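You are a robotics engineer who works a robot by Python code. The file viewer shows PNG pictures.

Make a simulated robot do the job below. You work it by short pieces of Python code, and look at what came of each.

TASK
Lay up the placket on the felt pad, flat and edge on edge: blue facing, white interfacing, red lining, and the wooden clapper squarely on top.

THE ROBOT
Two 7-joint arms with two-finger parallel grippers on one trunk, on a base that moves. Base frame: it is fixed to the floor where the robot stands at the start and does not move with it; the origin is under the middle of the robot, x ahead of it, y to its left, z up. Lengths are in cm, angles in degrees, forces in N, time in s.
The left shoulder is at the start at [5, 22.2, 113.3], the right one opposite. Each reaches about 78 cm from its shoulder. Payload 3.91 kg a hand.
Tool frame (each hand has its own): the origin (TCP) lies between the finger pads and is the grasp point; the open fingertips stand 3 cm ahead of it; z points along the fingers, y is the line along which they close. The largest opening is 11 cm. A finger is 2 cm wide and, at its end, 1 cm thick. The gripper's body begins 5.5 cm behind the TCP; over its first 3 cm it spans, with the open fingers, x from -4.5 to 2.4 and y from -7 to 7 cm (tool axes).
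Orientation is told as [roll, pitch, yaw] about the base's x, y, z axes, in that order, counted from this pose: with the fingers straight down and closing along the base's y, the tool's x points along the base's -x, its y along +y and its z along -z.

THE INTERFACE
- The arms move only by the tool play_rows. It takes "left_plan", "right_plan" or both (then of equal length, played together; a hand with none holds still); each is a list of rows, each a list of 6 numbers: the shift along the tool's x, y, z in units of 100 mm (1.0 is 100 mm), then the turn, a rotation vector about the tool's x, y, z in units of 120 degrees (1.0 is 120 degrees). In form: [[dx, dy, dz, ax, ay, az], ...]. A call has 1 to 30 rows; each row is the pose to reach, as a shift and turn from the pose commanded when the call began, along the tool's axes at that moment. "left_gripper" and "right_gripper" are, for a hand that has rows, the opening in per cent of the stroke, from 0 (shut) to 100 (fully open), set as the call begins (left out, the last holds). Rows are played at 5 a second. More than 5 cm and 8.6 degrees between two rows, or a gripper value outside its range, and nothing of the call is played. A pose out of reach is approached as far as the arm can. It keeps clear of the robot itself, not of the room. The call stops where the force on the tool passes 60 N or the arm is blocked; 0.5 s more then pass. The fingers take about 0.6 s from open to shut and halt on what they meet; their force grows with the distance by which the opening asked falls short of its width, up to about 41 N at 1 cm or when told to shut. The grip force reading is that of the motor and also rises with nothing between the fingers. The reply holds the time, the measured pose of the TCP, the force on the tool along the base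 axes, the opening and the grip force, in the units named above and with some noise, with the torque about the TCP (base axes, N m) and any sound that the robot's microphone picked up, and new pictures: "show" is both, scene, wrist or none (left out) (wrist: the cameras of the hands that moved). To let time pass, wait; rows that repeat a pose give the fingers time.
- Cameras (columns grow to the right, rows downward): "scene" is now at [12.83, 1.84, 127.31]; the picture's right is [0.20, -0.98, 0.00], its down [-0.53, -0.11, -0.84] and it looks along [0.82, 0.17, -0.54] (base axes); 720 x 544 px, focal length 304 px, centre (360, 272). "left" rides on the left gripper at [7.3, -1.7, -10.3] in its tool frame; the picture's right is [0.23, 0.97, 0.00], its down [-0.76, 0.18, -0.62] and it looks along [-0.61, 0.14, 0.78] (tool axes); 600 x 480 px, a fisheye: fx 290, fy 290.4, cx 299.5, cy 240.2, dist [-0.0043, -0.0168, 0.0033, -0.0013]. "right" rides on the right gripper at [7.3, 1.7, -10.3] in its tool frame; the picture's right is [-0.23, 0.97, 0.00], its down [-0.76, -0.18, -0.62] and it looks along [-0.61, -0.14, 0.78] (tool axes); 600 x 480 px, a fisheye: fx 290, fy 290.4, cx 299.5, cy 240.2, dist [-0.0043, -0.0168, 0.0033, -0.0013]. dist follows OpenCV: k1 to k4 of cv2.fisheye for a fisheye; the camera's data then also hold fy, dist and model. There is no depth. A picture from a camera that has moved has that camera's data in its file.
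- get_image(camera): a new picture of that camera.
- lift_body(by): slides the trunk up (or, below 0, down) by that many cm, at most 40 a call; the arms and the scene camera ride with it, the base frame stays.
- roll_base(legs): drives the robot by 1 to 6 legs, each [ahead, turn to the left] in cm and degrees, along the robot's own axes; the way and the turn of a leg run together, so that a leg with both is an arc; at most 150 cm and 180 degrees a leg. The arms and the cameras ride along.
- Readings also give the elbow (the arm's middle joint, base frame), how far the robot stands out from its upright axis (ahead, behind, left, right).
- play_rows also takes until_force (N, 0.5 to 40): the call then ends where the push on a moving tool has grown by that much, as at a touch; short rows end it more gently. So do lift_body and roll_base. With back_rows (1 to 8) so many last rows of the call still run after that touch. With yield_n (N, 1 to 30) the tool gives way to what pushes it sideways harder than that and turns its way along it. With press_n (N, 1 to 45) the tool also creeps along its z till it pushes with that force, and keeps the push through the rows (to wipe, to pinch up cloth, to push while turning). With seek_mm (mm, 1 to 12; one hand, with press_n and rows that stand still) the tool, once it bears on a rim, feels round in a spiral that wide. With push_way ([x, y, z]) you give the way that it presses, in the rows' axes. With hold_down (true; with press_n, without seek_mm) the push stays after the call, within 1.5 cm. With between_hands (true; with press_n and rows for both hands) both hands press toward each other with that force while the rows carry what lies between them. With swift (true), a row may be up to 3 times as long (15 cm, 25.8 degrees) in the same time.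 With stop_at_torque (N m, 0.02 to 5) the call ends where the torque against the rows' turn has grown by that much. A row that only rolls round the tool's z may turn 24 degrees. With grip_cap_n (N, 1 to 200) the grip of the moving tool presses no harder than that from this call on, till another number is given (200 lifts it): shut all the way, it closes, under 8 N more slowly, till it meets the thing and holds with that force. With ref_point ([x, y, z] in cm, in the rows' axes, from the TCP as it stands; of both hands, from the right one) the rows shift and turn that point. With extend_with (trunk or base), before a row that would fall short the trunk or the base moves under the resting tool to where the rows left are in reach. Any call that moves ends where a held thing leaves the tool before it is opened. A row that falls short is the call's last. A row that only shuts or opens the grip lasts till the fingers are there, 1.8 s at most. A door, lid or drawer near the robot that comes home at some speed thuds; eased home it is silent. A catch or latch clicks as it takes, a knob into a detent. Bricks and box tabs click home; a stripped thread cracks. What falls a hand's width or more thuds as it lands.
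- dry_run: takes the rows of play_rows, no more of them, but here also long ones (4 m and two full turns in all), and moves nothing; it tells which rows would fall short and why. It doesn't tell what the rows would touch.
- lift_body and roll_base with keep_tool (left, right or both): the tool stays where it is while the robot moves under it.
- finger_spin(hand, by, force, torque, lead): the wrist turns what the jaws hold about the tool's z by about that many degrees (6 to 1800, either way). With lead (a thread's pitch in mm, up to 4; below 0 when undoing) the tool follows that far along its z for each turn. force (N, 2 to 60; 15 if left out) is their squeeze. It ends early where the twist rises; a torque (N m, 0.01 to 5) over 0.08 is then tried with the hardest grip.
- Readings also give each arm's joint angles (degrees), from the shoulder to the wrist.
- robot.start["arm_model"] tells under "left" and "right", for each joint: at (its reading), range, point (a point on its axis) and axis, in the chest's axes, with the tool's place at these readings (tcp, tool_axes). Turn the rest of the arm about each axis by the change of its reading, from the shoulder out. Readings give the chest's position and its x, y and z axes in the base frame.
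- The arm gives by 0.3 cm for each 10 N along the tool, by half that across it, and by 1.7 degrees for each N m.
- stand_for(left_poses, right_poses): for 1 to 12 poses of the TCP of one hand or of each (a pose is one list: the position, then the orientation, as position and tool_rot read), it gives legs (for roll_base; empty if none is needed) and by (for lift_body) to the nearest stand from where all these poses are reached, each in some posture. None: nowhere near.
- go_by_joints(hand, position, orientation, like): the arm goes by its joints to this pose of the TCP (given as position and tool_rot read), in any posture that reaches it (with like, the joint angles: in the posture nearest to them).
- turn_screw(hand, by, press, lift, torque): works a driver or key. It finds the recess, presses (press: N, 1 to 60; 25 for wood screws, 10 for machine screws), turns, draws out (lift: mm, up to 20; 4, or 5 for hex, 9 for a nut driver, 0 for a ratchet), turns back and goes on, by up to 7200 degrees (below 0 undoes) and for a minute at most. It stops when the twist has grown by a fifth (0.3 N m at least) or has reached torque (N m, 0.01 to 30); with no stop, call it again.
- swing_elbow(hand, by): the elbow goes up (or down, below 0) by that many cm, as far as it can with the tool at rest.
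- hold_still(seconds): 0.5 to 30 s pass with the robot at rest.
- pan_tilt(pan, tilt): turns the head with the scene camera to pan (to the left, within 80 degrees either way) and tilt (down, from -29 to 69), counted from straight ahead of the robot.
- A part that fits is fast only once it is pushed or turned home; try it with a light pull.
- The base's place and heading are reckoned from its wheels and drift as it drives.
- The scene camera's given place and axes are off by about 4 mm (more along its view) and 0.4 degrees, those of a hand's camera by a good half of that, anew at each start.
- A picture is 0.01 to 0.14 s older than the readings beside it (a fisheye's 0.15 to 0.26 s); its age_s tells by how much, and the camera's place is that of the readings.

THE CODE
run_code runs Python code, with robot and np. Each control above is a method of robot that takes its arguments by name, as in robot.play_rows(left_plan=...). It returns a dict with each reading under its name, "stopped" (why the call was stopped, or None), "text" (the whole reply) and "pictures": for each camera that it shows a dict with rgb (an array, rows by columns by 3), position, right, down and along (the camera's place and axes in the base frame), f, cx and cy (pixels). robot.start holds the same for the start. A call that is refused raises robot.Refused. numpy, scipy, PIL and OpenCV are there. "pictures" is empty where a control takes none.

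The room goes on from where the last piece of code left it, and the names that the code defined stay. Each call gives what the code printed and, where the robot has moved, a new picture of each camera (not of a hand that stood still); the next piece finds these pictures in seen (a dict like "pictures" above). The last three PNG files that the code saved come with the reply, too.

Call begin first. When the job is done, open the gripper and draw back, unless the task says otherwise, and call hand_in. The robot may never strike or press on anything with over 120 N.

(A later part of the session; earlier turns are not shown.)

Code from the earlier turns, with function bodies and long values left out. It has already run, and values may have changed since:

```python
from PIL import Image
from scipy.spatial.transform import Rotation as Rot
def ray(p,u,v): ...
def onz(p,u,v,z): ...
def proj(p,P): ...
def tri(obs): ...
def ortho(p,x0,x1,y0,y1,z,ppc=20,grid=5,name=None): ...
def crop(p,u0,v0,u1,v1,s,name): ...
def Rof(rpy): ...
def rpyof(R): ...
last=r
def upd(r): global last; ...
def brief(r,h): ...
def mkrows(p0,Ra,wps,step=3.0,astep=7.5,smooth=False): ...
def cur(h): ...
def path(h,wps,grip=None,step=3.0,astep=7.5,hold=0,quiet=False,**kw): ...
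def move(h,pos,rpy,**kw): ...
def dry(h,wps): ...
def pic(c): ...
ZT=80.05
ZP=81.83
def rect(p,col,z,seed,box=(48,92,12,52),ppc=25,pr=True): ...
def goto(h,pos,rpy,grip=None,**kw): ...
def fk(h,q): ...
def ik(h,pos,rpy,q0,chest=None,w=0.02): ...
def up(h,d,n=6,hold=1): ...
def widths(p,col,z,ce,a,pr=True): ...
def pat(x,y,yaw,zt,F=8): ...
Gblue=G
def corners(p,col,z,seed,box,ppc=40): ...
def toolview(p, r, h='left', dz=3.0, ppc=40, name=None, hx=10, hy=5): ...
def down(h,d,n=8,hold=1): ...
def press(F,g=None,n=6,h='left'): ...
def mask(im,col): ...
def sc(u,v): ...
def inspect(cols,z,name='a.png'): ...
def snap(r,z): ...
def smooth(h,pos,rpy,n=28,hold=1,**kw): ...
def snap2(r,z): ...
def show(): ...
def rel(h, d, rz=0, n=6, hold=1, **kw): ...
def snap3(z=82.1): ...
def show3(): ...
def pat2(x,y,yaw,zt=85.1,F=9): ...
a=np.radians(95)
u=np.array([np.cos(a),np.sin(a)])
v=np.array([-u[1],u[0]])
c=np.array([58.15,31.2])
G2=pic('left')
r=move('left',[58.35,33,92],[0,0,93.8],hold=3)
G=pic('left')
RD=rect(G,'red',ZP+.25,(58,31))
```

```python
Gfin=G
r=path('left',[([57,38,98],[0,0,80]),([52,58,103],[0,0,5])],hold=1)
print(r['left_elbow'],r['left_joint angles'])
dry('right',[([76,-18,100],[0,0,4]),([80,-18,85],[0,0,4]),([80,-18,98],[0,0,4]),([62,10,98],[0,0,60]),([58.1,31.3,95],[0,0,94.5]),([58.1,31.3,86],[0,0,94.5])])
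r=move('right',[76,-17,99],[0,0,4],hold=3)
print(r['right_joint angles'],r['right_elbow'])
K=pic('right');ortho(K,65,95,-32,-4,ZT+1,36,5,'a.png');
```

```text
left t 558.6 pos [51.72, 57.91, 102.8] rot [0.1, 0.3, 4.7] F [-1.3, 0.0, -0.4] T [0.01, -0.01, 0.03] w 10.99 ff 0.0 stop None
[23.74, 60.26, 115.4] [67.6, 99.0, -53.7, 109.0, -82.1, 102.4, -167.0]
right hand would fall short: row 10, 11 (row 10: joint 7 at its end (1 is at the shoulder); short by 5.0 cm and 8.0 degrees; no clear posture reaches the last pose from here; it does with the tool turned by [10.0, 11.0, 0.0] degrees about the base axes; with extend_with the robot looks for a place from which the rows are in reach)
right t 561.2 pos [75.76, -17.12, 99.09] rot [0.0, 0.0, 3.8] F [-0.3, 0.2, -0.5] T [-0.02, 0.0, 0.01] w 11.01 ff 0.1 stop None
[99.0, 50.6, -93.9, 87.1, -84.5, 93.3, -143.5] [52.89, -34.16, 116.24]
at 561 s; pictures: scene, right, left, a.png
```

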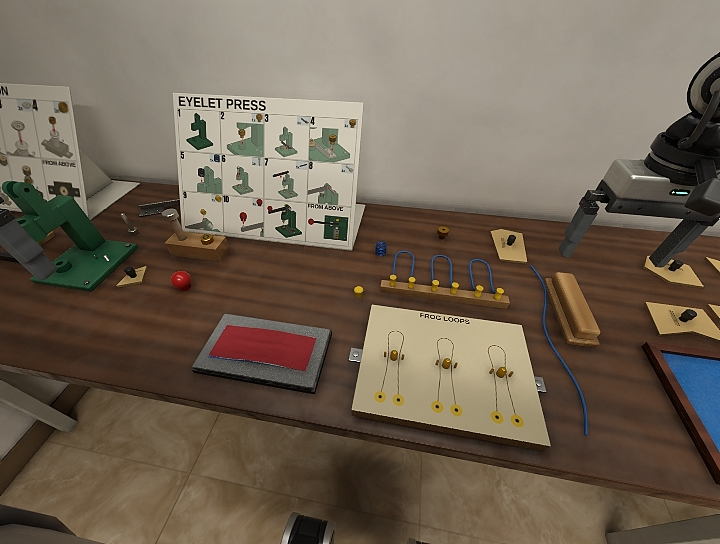

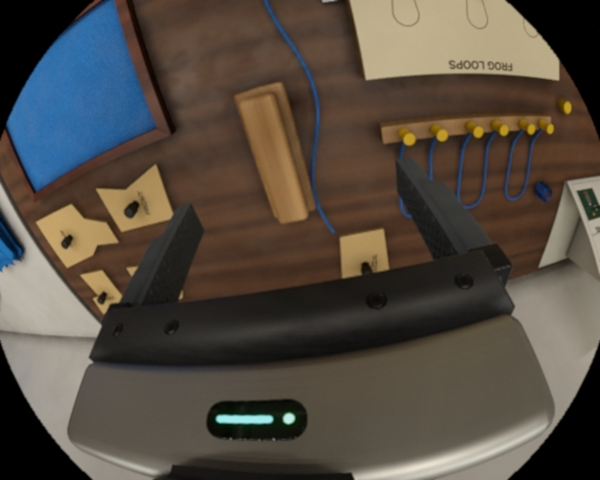

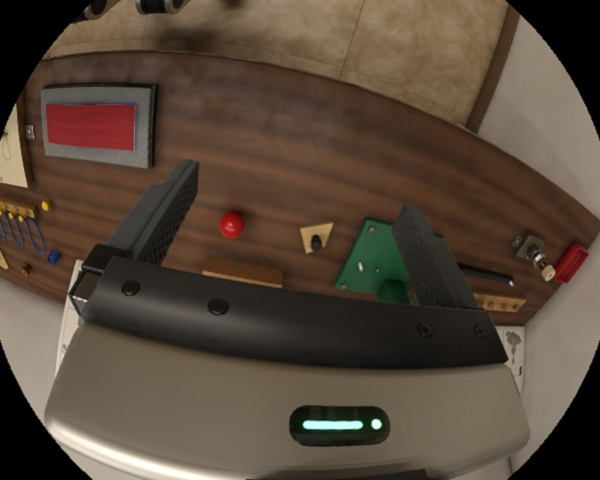

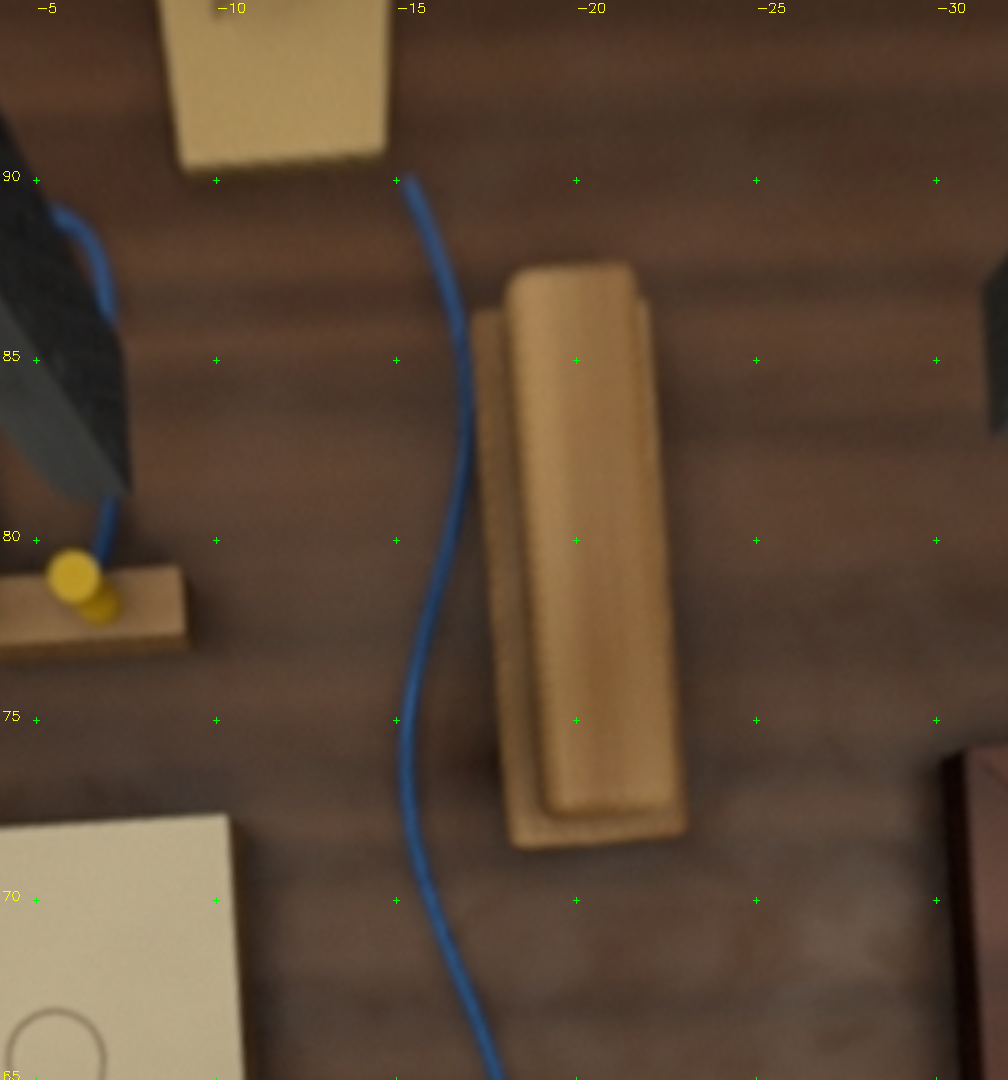

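```python
dry('right',[([79,-20,85],[0,0,4.5]),([79,-20,98],[0,0,4]),([62,8,98],[0,0,-45]),([58.1,31.3,95],[0,0,-85.5]),([58.1,31.3,86],[0,0,-85.5])])
r=move('right',[72,-21.7,92],[0,0,4.5],hold=3);K2=pic('right')
crop(K2,200,90,400,290,5,'a.png')
r=move('right',[77,-14,92],[0,0,-40],hold=3);K3=pic('right')
crop(K3,150,60,450,300,4,'b.png')
crop(pic('scene'),520,250,630,360,8,'c.png')
```

```text
right hand would fall short: row 7, 8 (row 7: joint 2 at its end (1 is at the shoulder); short by 0.9 cm and 1.0 degrees; no clear posture reaches the last pose from here; it does with the tool turned by [10.0, 11.0, 0.0] degrees about the base axes; with extend_with the robot looks for a place from which the rows are in reach)
right t 562.7 pos [72.22, -21.52, 91.72] rot [0.0, 0.1, 4.8] F [0.3, -0.7, -0.4] T [0.01, -0.02, 0.03] w 11.01 ff 0.0 stop None
right t 564.8 pos [77.1, -14.34, 92.16] rot [-0.2, 0.0, -40.1] F [-0.2, 0.3, -0.1] T [-0.01, 0.0, 0.03] w 11.01 ff 0.1 stop None
at 565 s; pictures: scene, right, a.png, b.png, c.png
```

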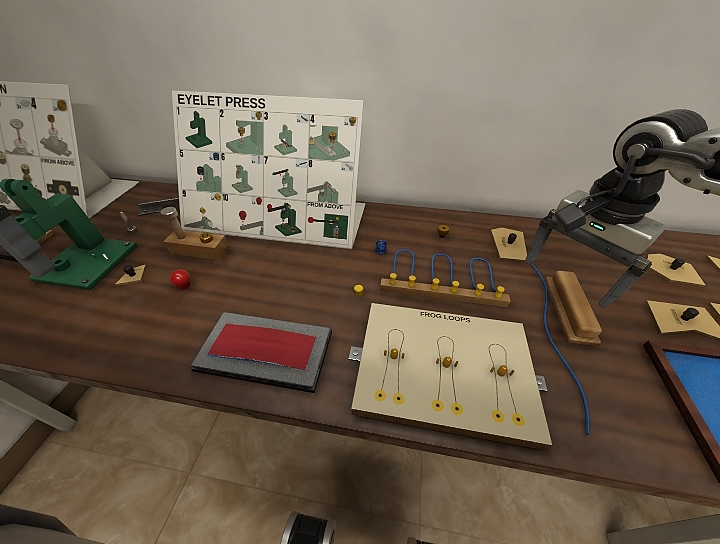

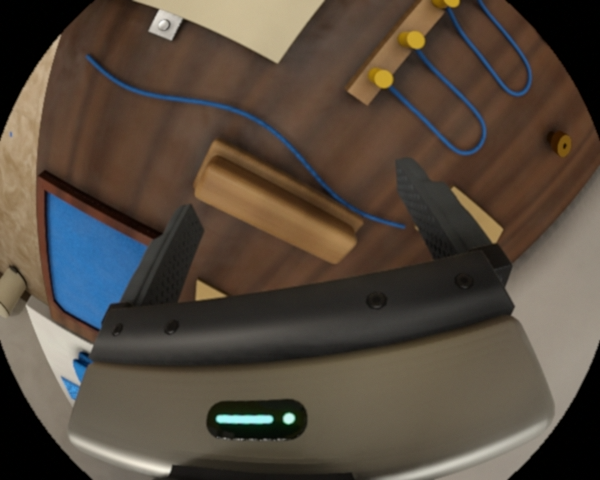

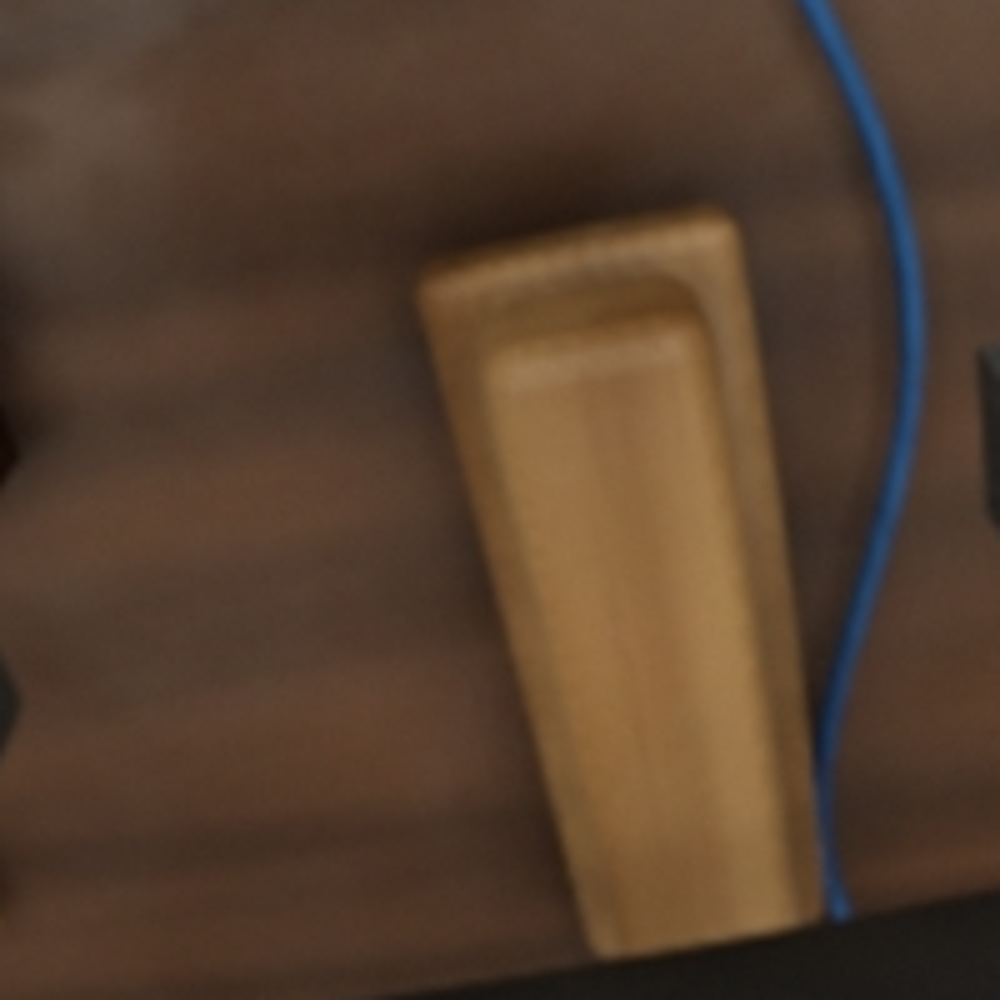

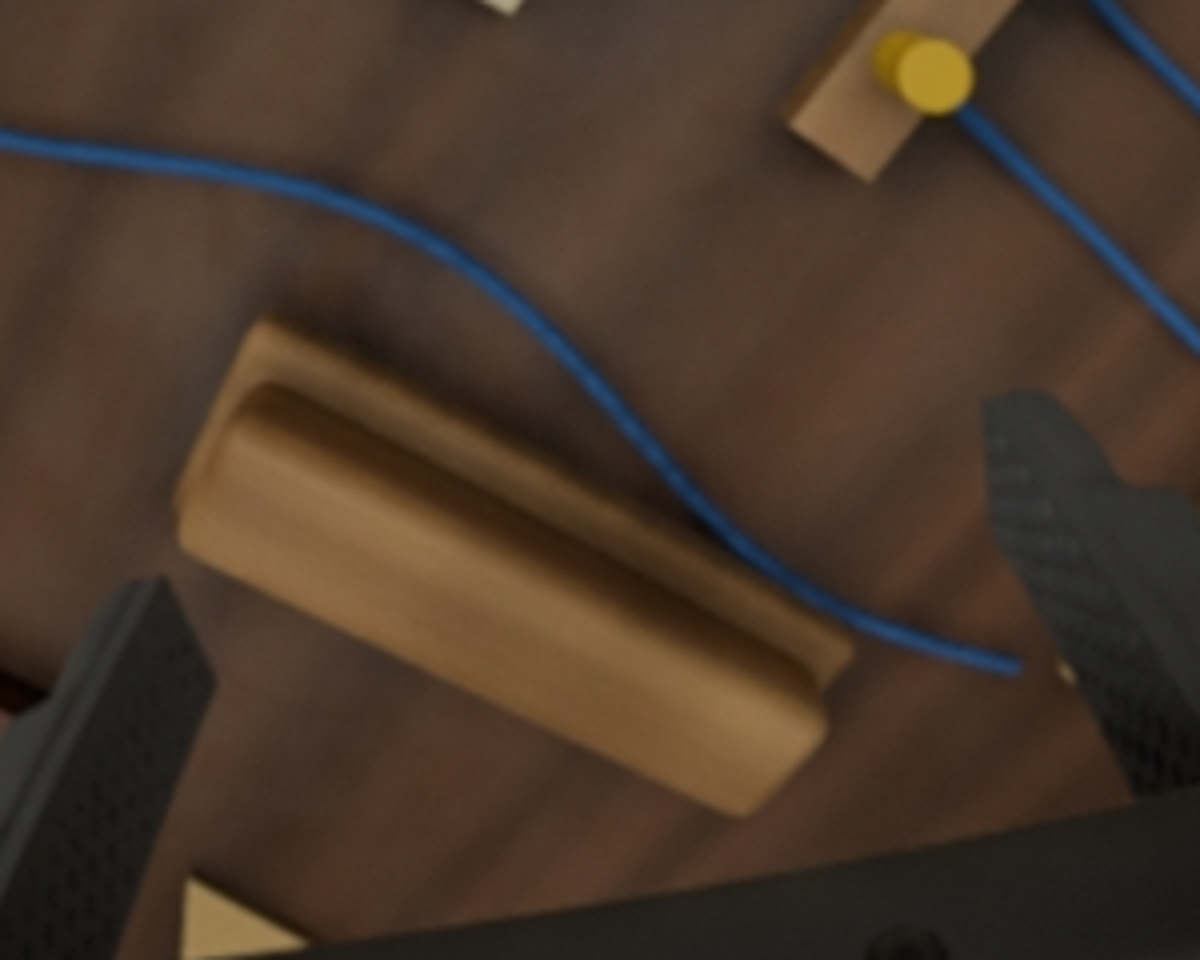

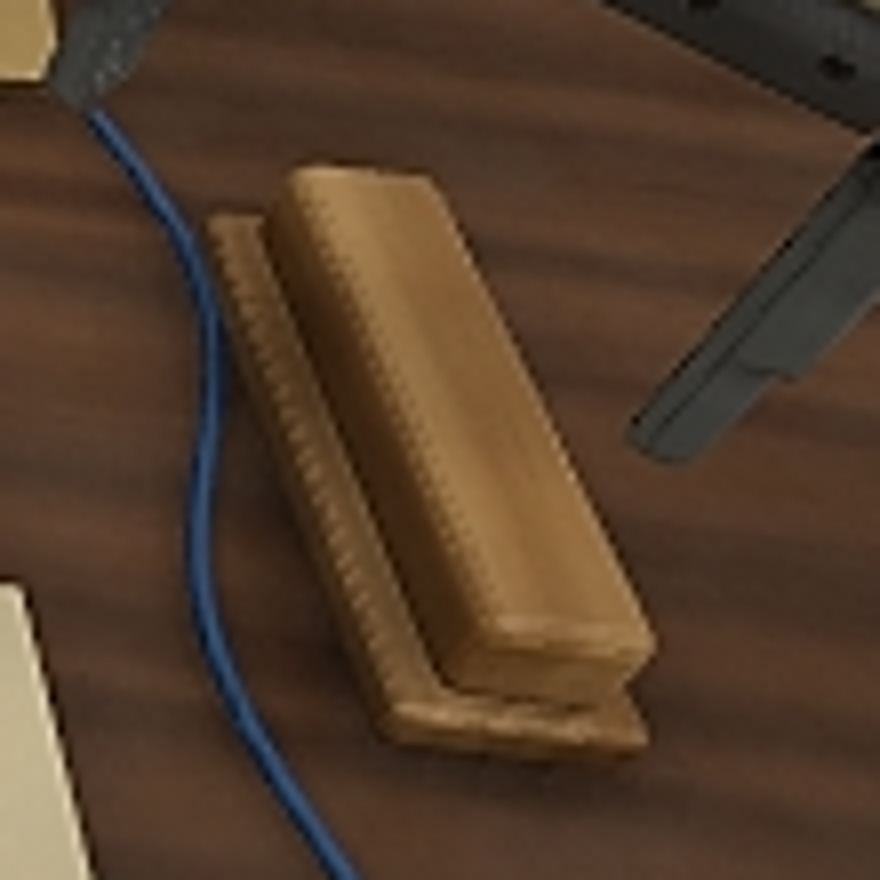

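```python
def k1(c,rw): return (K,*proj(K,[95-rw/36,-4-c/36,ZT+1]))
def k2(c,rw): return (K2,200+c/5-.5,90+rw/5-.5)
def k3(c,rw): return (K3,150+c/4-.5,60+rw/4-.5)
print('base n+',tri([k1(512,845),k2(735,222),k3(260,322)]))
print('base n-',tri([k1(686,832),k2(418,290),k3(175,500)]))
print('base f+',tri([k1(474,313),k3(852,655)]))
print('top n+',tri([k1(548,803),k2(700,335),k3(235,425)]))
print('top n-',tri([k1(675,795),k2(487,375),k3(182,545)]))
print('top f+',tri([k1(510,272),k3(828,735)]))
print('top f-',tri([k1(632,263),k3(740,815)]))
print(robot.stand_for(right_poses=[[58.1,31.3,85,0,0,-85.5],[58.1,31.3,96,0,0,-85.5]])['text'])
for hd in (4,20,30,40):
    Rc=Rot.from_euler('z',hd,degrees=True).as_matrix()
    keep=last['chest axes'];last['chest axes']=Rc.T.tolist()
    print(hd,ik('right',[58.1,31.3,86],[0,0,-85.5],np.array([90,10,-90,90,-80,80,0.])),ik('right',[58.1,31.3,86],[0,0,94.5],np.array([90,10,-90,90,-80,80,-150.])))
    last['chest axes']=keep
```

```text
base n+ (array([ 71.56, -18.1 ,  80.94]), [0.14, 0.14, 0.18])
base n- (array([ 71.95, -22.96,  80.78]), [0.17, 0.25, 0.3])
base f+ (array([ 86.68, -17.2 ,  80.34]), [0.06, 0.06])
top n+ (array([ 72.3 , -18.92,  83.49]), [0.03, 0.15, 0.18])
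top n- (array([ 72.55, -22.02,  83.34]), [0.18, 0.16, 0.21])
top f+ (array([ 86.12, -18.02,  82.92]), [0.05, 0.05])
top f- (array([ 86.47, -21.24,  82.59]), [0.14, 0.14])
legs: [[0.0, 45.0], [10.61, 0.0], [0.0, -45.0]]
by: 0.0
4 (array([  75.5,  -23. ,  -90. ,   62.5, -104.5,   87.8,   -4.8]), 0.96, array([ 55.9,   1.4, 106.1])) (array([  88.5,  -23. , -104.3,   70.9,  -90.5,   75.2, -172. ]), 3.6, array([ 56.8,   1.4, 111.6]))
20 (array([  86.5,   -5.6, -101. ,   77.7,  -91.2,   78.8,    9.2]), 0.0, array([ 62.9,   3.4, 110.6])) (array([  86.6,   -5.6, -101.1,   77.7,  -91. ,   78.7, -170.8]), 0.0, array([ 62.9,   3.4, 110.7]))
30 (array([  87. ,    7.5, -101. ,   88.8,  -92.8,   78.5,   17.4]), 0.0, array([ 66.8,   4.4, 110.8])) (array([  87.3,    7.4, -101.4,   88.8,  -92.5,   78.2, -162.6]), 0.0, array([ 66.8,   4.4, 111. ]))
40 (array([  87. ,   20.8, -101. ,   99.4,  -94.9,   78.5,   24.8]), 0.0, array([ 70.2,   5.7, 110.9])) (array([  87.6,   20.7, -101.8,   99.4,  -94.3,   77.9, -155.1]), 0.0, array([ 70.2,   5.8, 111.2]))
at 565 s; pictures: scene
```

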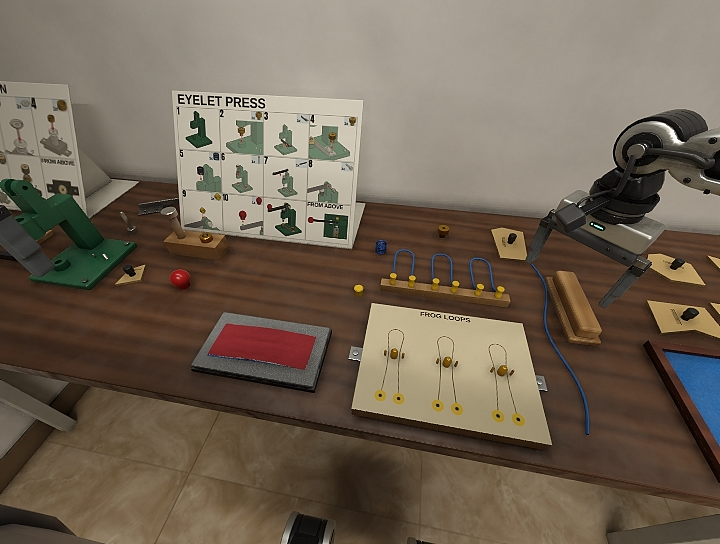

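```python
for uv in [(545,200),(560,290),(520,320),(445,85)]:
    print(uv,onz(Gblue,*uv,0).round(0),onz(Gblue,*uv,45).round(0))
r=move('right',[79.3,-20.1,91],[0,0,4.2],grip=55,hold=2)
r=smooth('right',[79.3,-20.1,87.2],[0,0,4.2],n=5,hold=2)
K4=pic('right')
toolview(K4,r,h='right',dz=r['right_position'][2]-83.4,name='a.png');
```

```text
(545, 200) [-82.  37.   0.] [-20.  31.  45.]
(560, 290) [-182.   90.    0.] [-77.  61.  45.]
(520, 320) [-162.  129.    0.] [-65.  84.  45.]
(445, 85) [ 7. 17.  0.] [30. 20. 45.]
right t 566.5 pos [79.06, -20.04, 91.02] rot [0.1, -0.1, 4.3] F [0.3, -0.3, -0.4] T [-0.02, 0.0, 0.02] w 6.05 ff 0.1 stop None
right t 568.0 pos [79.36, -19.66, 87.28] rot [0.1, -0.2, 4.3] F [-0.3, 0.9, 0.5] T [-0.01, -0.01, 0.03] w 6.05 ff 0.0 stop None
at 568 s; pictures: scene, right, a.png
```

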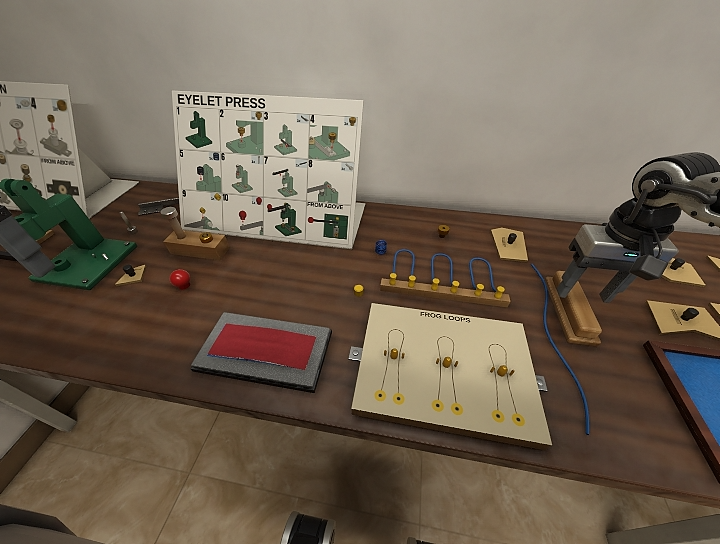

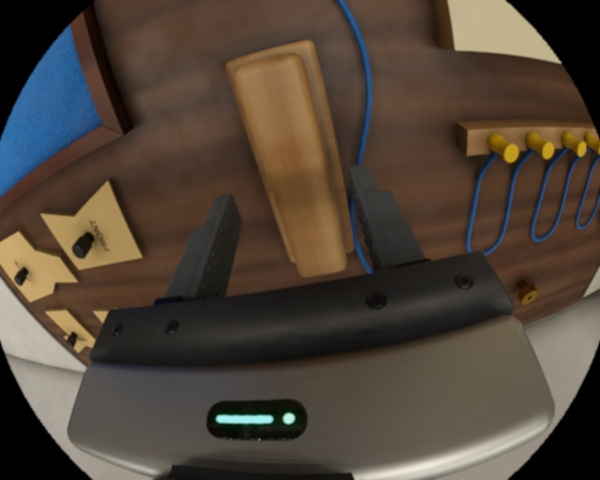

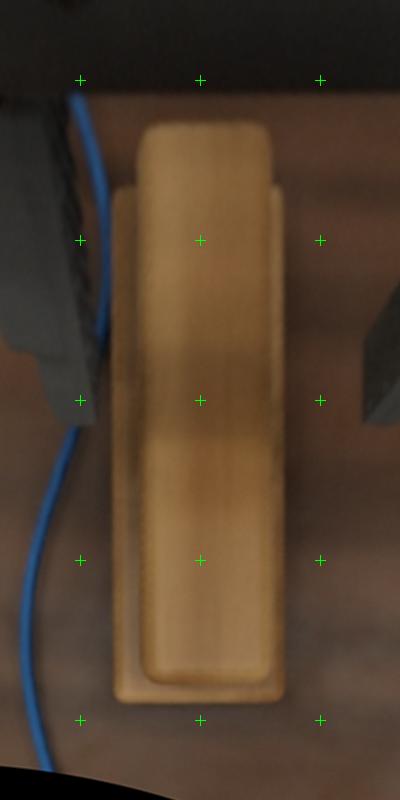

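```python
r=smooth('right',[79.25,-19.25,86.6],[0,0,4.3],n=4)
r=smooth('right',[79.25,-19.25,84.55],[0,0,4.3],n=8,until_force=6)
K5=pic('right');V=[toolview(K5,r,h='right',dz=r['right_position'][2]-83.4)]
r=upd(robot.play_rows(right_plan=[[0]*6]*8,right_gripper=0,grip_cap_n=25));brief(r,'right')
K6=pic('right');V.append(toolview(K6,r,h='right',dz=r['right_position'][2]-83.4));V.append(toolview(K6,r,h='right',dz=r['right_position'][2]-80.9));rK6=r
Image.fromarray(np.hstack(V)).save('a.png')
```

```text
right t 569.1 pos [79.34, -19.64, 86.61] rot [0.1, -0.2, 4.1] F [0.1, -0.8, -0.3] T [0.0, -0.04, 0.01] w 6.05 ff 0.1 stop None
right t 571.1 pos [79.22, -19.31, 84.41] rot [-0.2, 0.2, 4.2] F [0.8, 1.5, -0.3] T [-0.01, 0.0, 0.03] w 6.05 ff 0.0 stop None
right t 573.9 pos [79.28, -19.25, 84.47] rot [-0.1, 0.2, 4.2] F [-1.0, -0.3, 0.4] T [0.04, -0.07, 0.02] w 3.34 ff 23.6 stop None
at 574 s; pictures: scene, right, a.png
```

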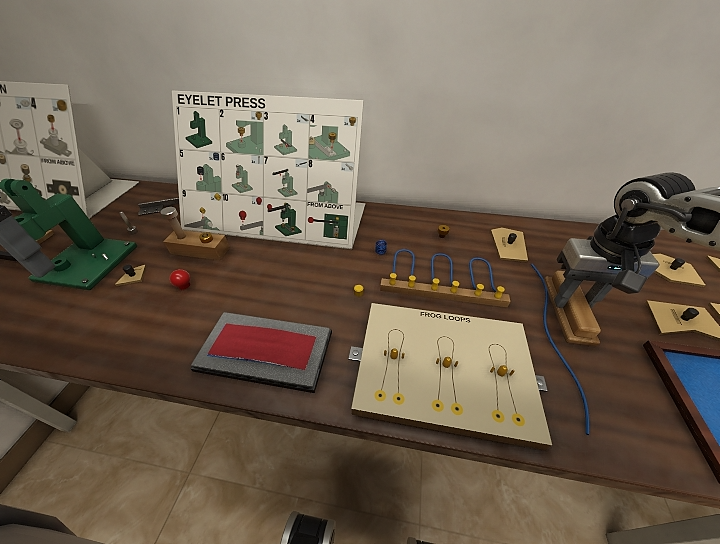

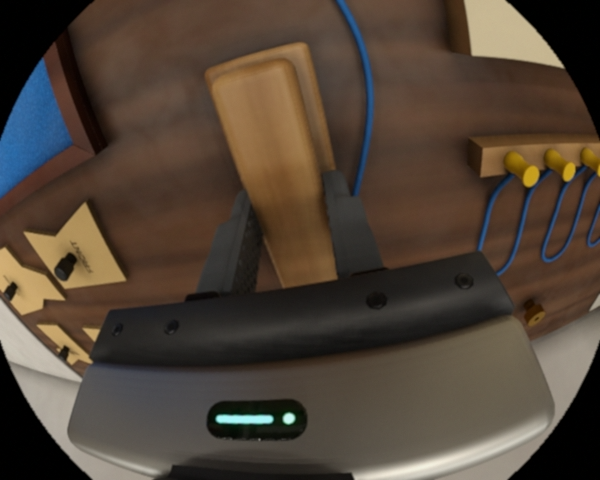

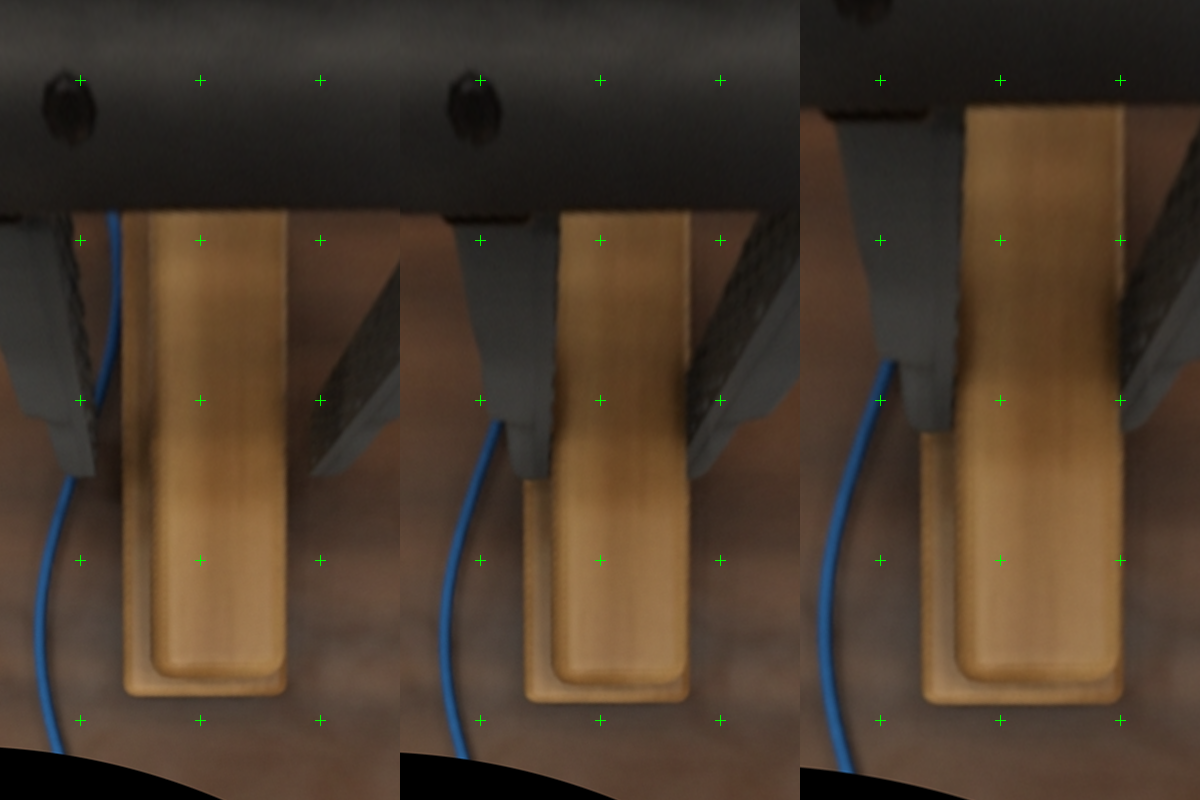

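```python
r=smooth('right',[79.28,-19.25,98],[0,0,4.2],n=14)
r=upd(robot.hold_still(seconds=1));print(r.get('right_mean force'),r['right_grip_width'])
r=smooth('right',[70,-14,99],[0,0,-20],n=12)
r=upd(robot.roll_base(legs=[[0,22]]));print(r['text'])
r=upd(robot.pan_tilt(pan=5,tilt=52))
```

```text
right t 577.3 pos [79.25, -19.21, 97.99] rot [-0.1, 0.0, 4.1] F [-0.3, 0.5, -1.5] T [-0.04, 0.01, 0.0] w 3.34 ff 23.9 stop None
[-0.18, 0.25, -1.33] 3.34
right t 581.0 pos [69.94, -14.03, 99.18] rot [-0.2, -0.1, -19.6] F [-0.3, 0.2, -0.9] T [-0.02, -0.01, 0.01] w 3.34 ff 24.1 stop None
time_s: 582.8
left_position: [31.59, 64.51, 102.68]
left_tool_rot: [0.2, 0.2, 26.6]
left_ft_force: [0.4, 0.6, -0.3]
left_ft_torque: [0.03, 0.01, -0.02]
left_grip_width: 10.99
left_finger_force: 0.1
left_joint angles: [69.8, 98.3, -54.6, 108.8, -82.2, 103.9, -166.7]
left_elbow: [4.73, 55.95, 114.79]
right_position: [74.81, 4.34, 98.99]
right_tool_rot: [-0.1, 0.0, 2.1]
right_ft_force: [-0.5, -0.2, -1.3]
right_ft_torque: [-0.01, 0.05, 0.0]
right_grip_width: 3.34
right_finger_force: 24.3
right_joint angles: [103.7, 54.5, -97.2, 103.8, -81.5, 92.2, -107.7]
right_elbow: [65.69, -22.73, 116.67]
trunk travel left (down, up): [-36.7, 11.5]
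robot x, y, heading: [24.41, 7.56, 25.3]
stands out: [48.6, 29.3, 57.5, 51.8]
chest position: [24.64, 8.09, 112.6]
chest axes: [[0.9022, 0.4314, -0.0001], [-0.4314, 0.9022, -0.0001], [0.0001, 0.0001, 1.0]]
head pan, tilt: [10.0, 45.0]
at 584 s; pictures: scene, right, left
```

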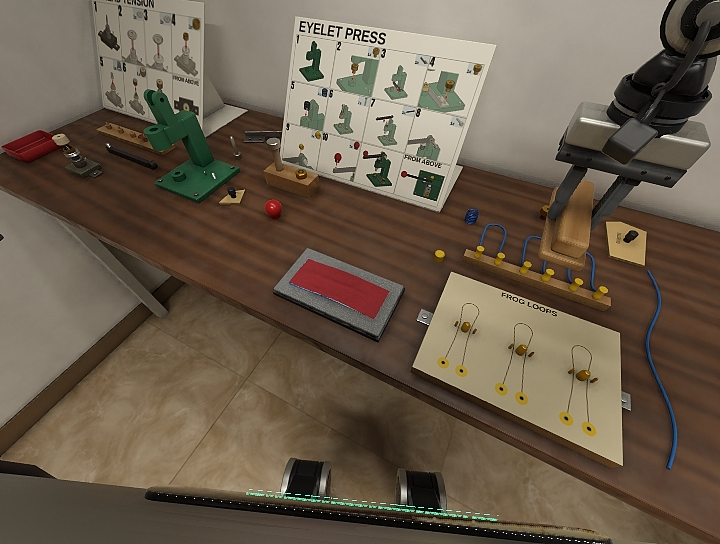

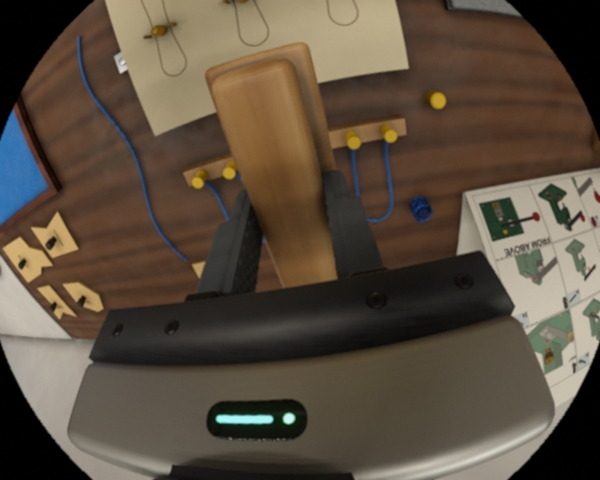

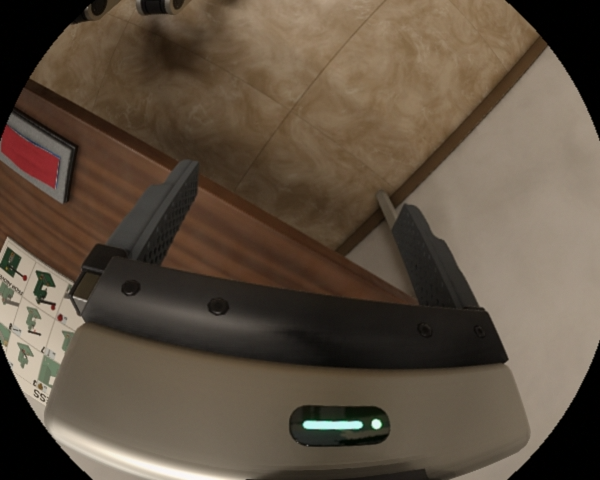

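```python
RS=rect(seen['scene'],'red',ZP+.25,(58,31))
dry('right',[([64,20,98],[0,0,-50]),([58.1,31.3,95],[0,0,-85.7]),([58.1,31.3,86],[0,0,-85.7])])
r=smooth('right',[58.2,31.0,97],[0,0,-85.7],n=28)
print(r['right_joint angles'],r['right_elbow'])
r=smooth('right',[58.2,31.0,90],[0,0,-85.7],n=10,hold=2)
K7=pic('right')
toolview(K7,r,h='right',dz=r['right_position'][2]-82.1,name='a.png',hx=12,hy=7)
crop(pic('scene'),250,200,450,360,6,'b.png')
```

```text
red c [58.4  31.75] L 15.78 W 5.73 ang 94.33
every row is in reach
right t 589.8 pos [58.18, 31.08, 97.06] rot [0.1, -0.2, -85.4] F [0.7, 0.5, -1.2] T [0.01, 0.02, 0.0] w 3.34 ff 24.1 stop None
[104.0, 2.9, -99.1, 86.3, -75.4, 83.0, 12.4] [64.74, 3.04, 119.17]
right t 592.3 pos [58.2, 30.88, 89.89] rot [0.0, -0.2, -85.9] F [0.0, 0.3, -1.5] T [0.0, -0.01, 0.03] w 3.34 ff 24.1 stop None
at 592 s; pictures: scene, right, a.png, b.png
```

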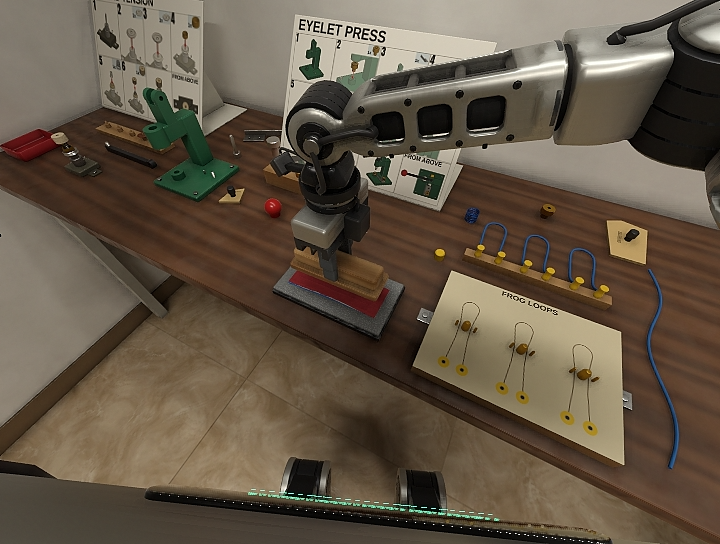

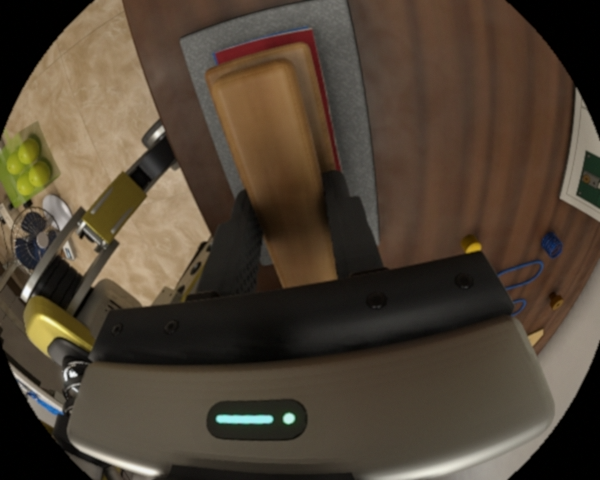

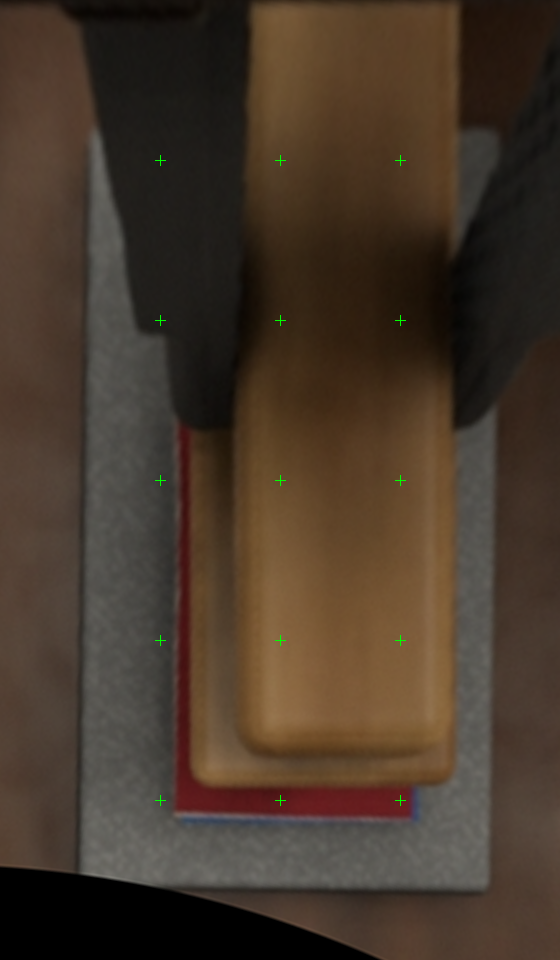

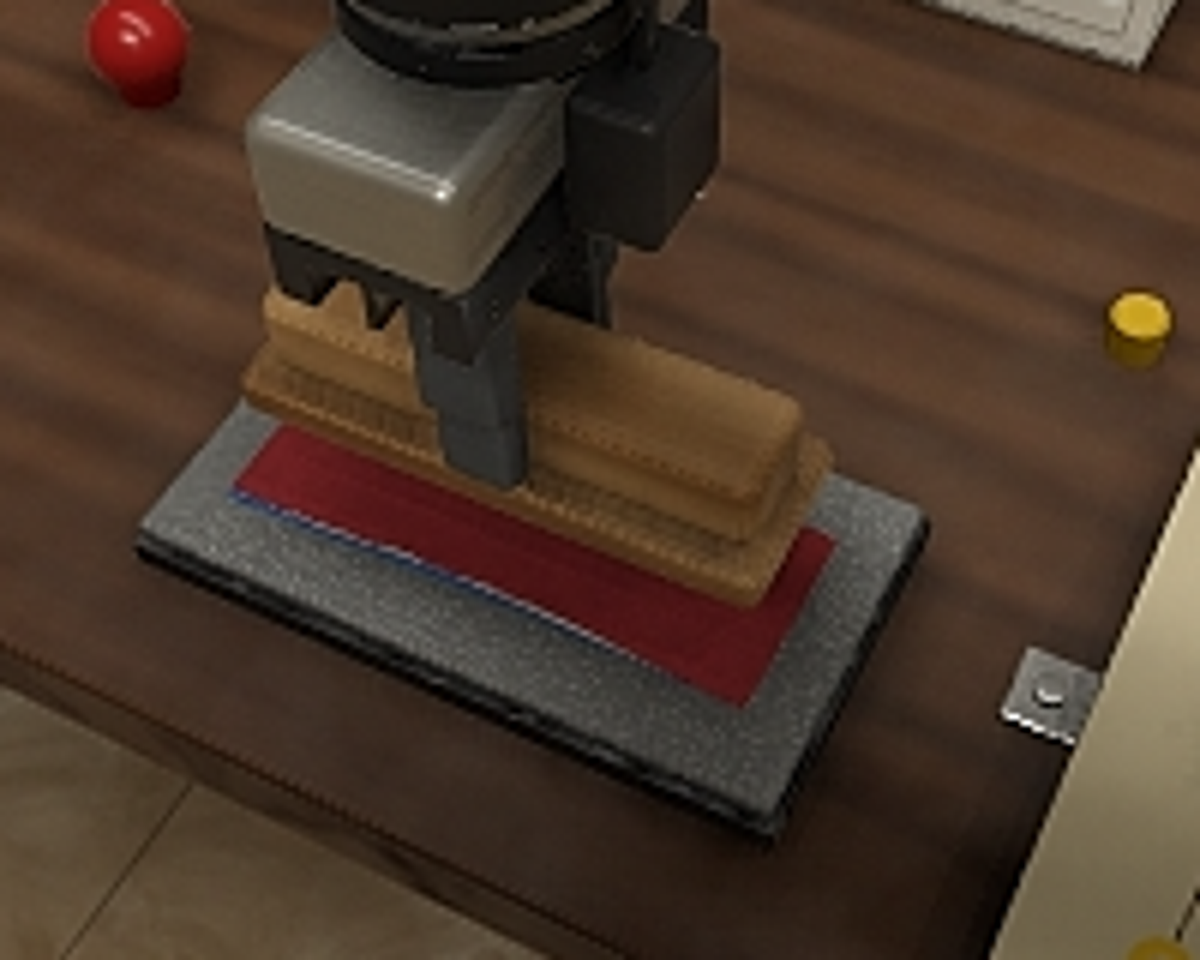

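```python
r=smooth('right',[58.32,31.25,87.5],[-0.1,0,-86.2],n=8,hold=2)
K8=pic('right')
toolview(K8,r,h='right',dz=r['right_position'][2]-82.1,name='a.png',hx=12,hy=7)
crop(pic('scene'),250,200,450,360,6,'b.png')
```

```text
right t 594.4 pos [58.29, 31.37, 87.54] rot [-0.2, 0.1, -86.4] F [0.0, 0.0, -1.1] T [0.02, -0.01, 0.01] w 3.34 ff 23.8 stop None
at 594 s; pictures: scene, right, a.png, b.png
```

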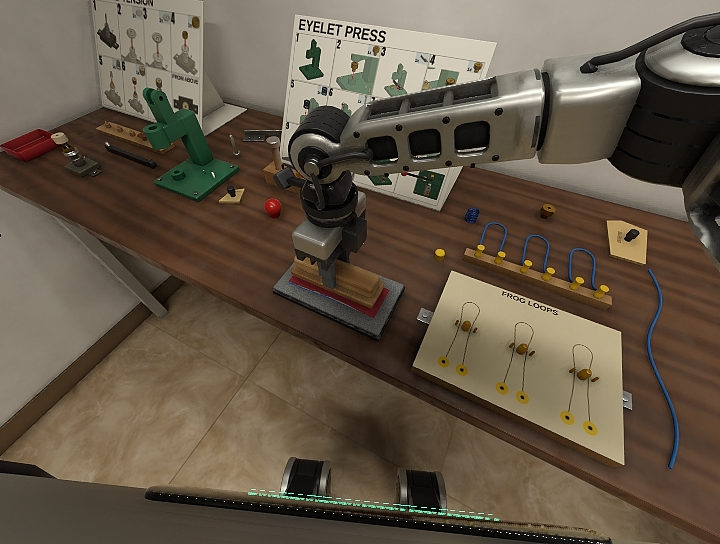

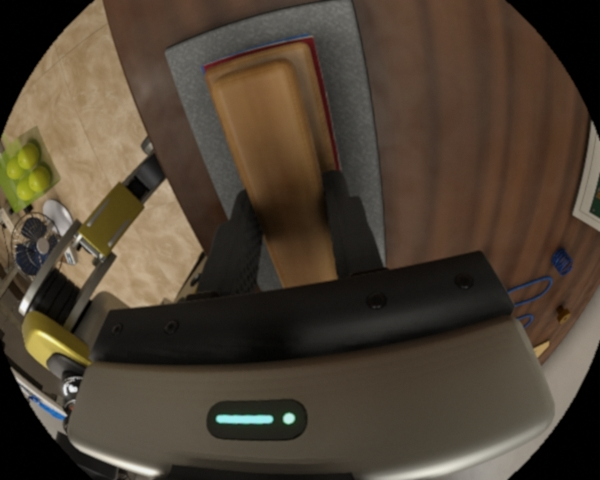

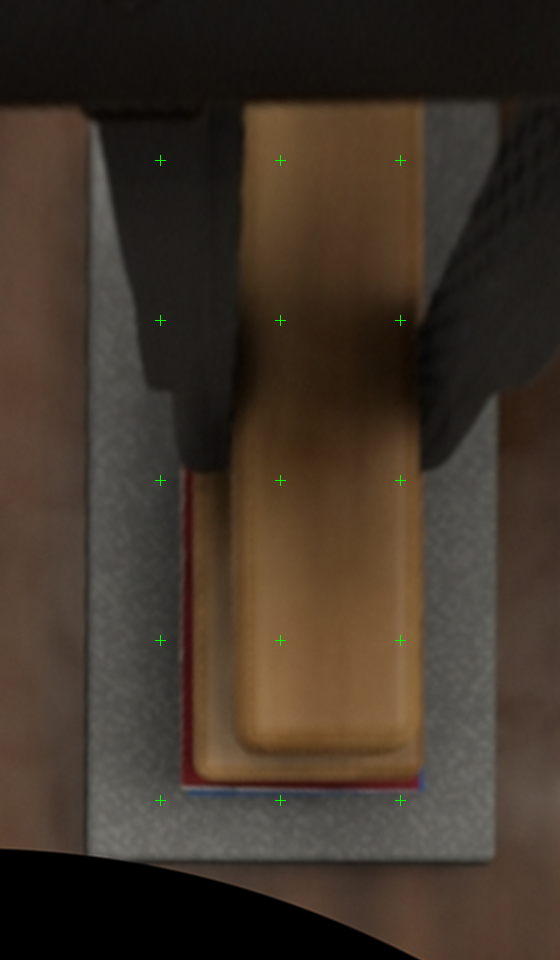

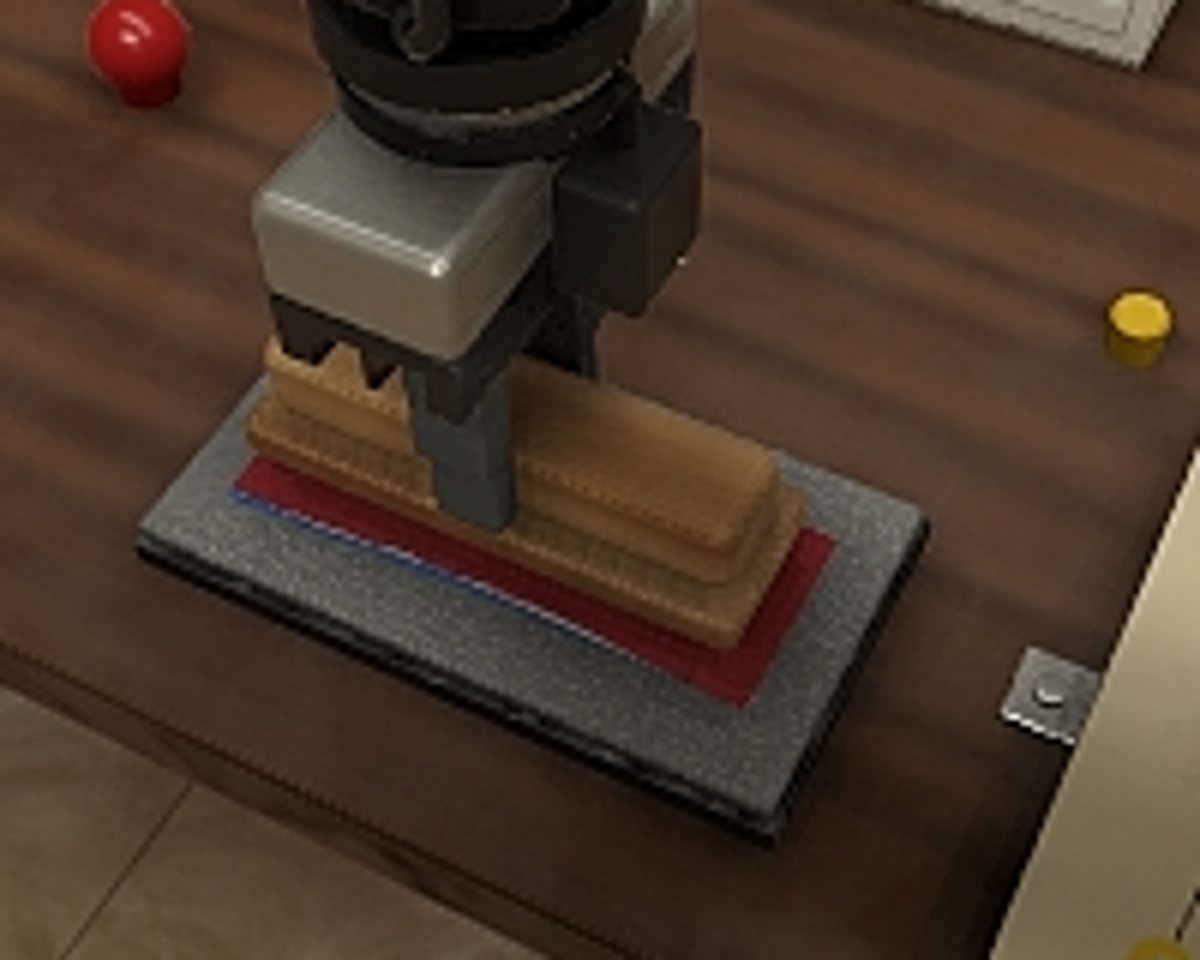

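```python
r=rel('right',[-0.25,0,0],n=3,hold=2)
r=rel('right',[0,0,r['right_position'][2]-86.75],n=6,hold=1)
K9=pic('right');V=[toolview(K9,r,h='right',dz=r['right_position'][2]-82.1,hx=10,hy=6)]
Image.fromarray(np.hstack(V)).save('a.png')
crop(pic('scene'),250,200,450,360,6,'b.png')
```

```text
right t 595.5 pos [58.46, 31.23, 87.54] rot [-0.2, 0.1, -86.4] F [0.4, 0.2, -1.8] T [-0.01, -0.02, 0.01] w 3.34 ff 23.9 stop None
right t 597.0 pos [58.51, 31.14, 86.79] rot [-0.1, 0.1, -86.4] F [0.3, -0.3, -1.2] T [0.02, -0.01, 0.0] w 3.34 ff 23.6 stop None
at 597 s; pictures: scene, right, a.png, b.png
```

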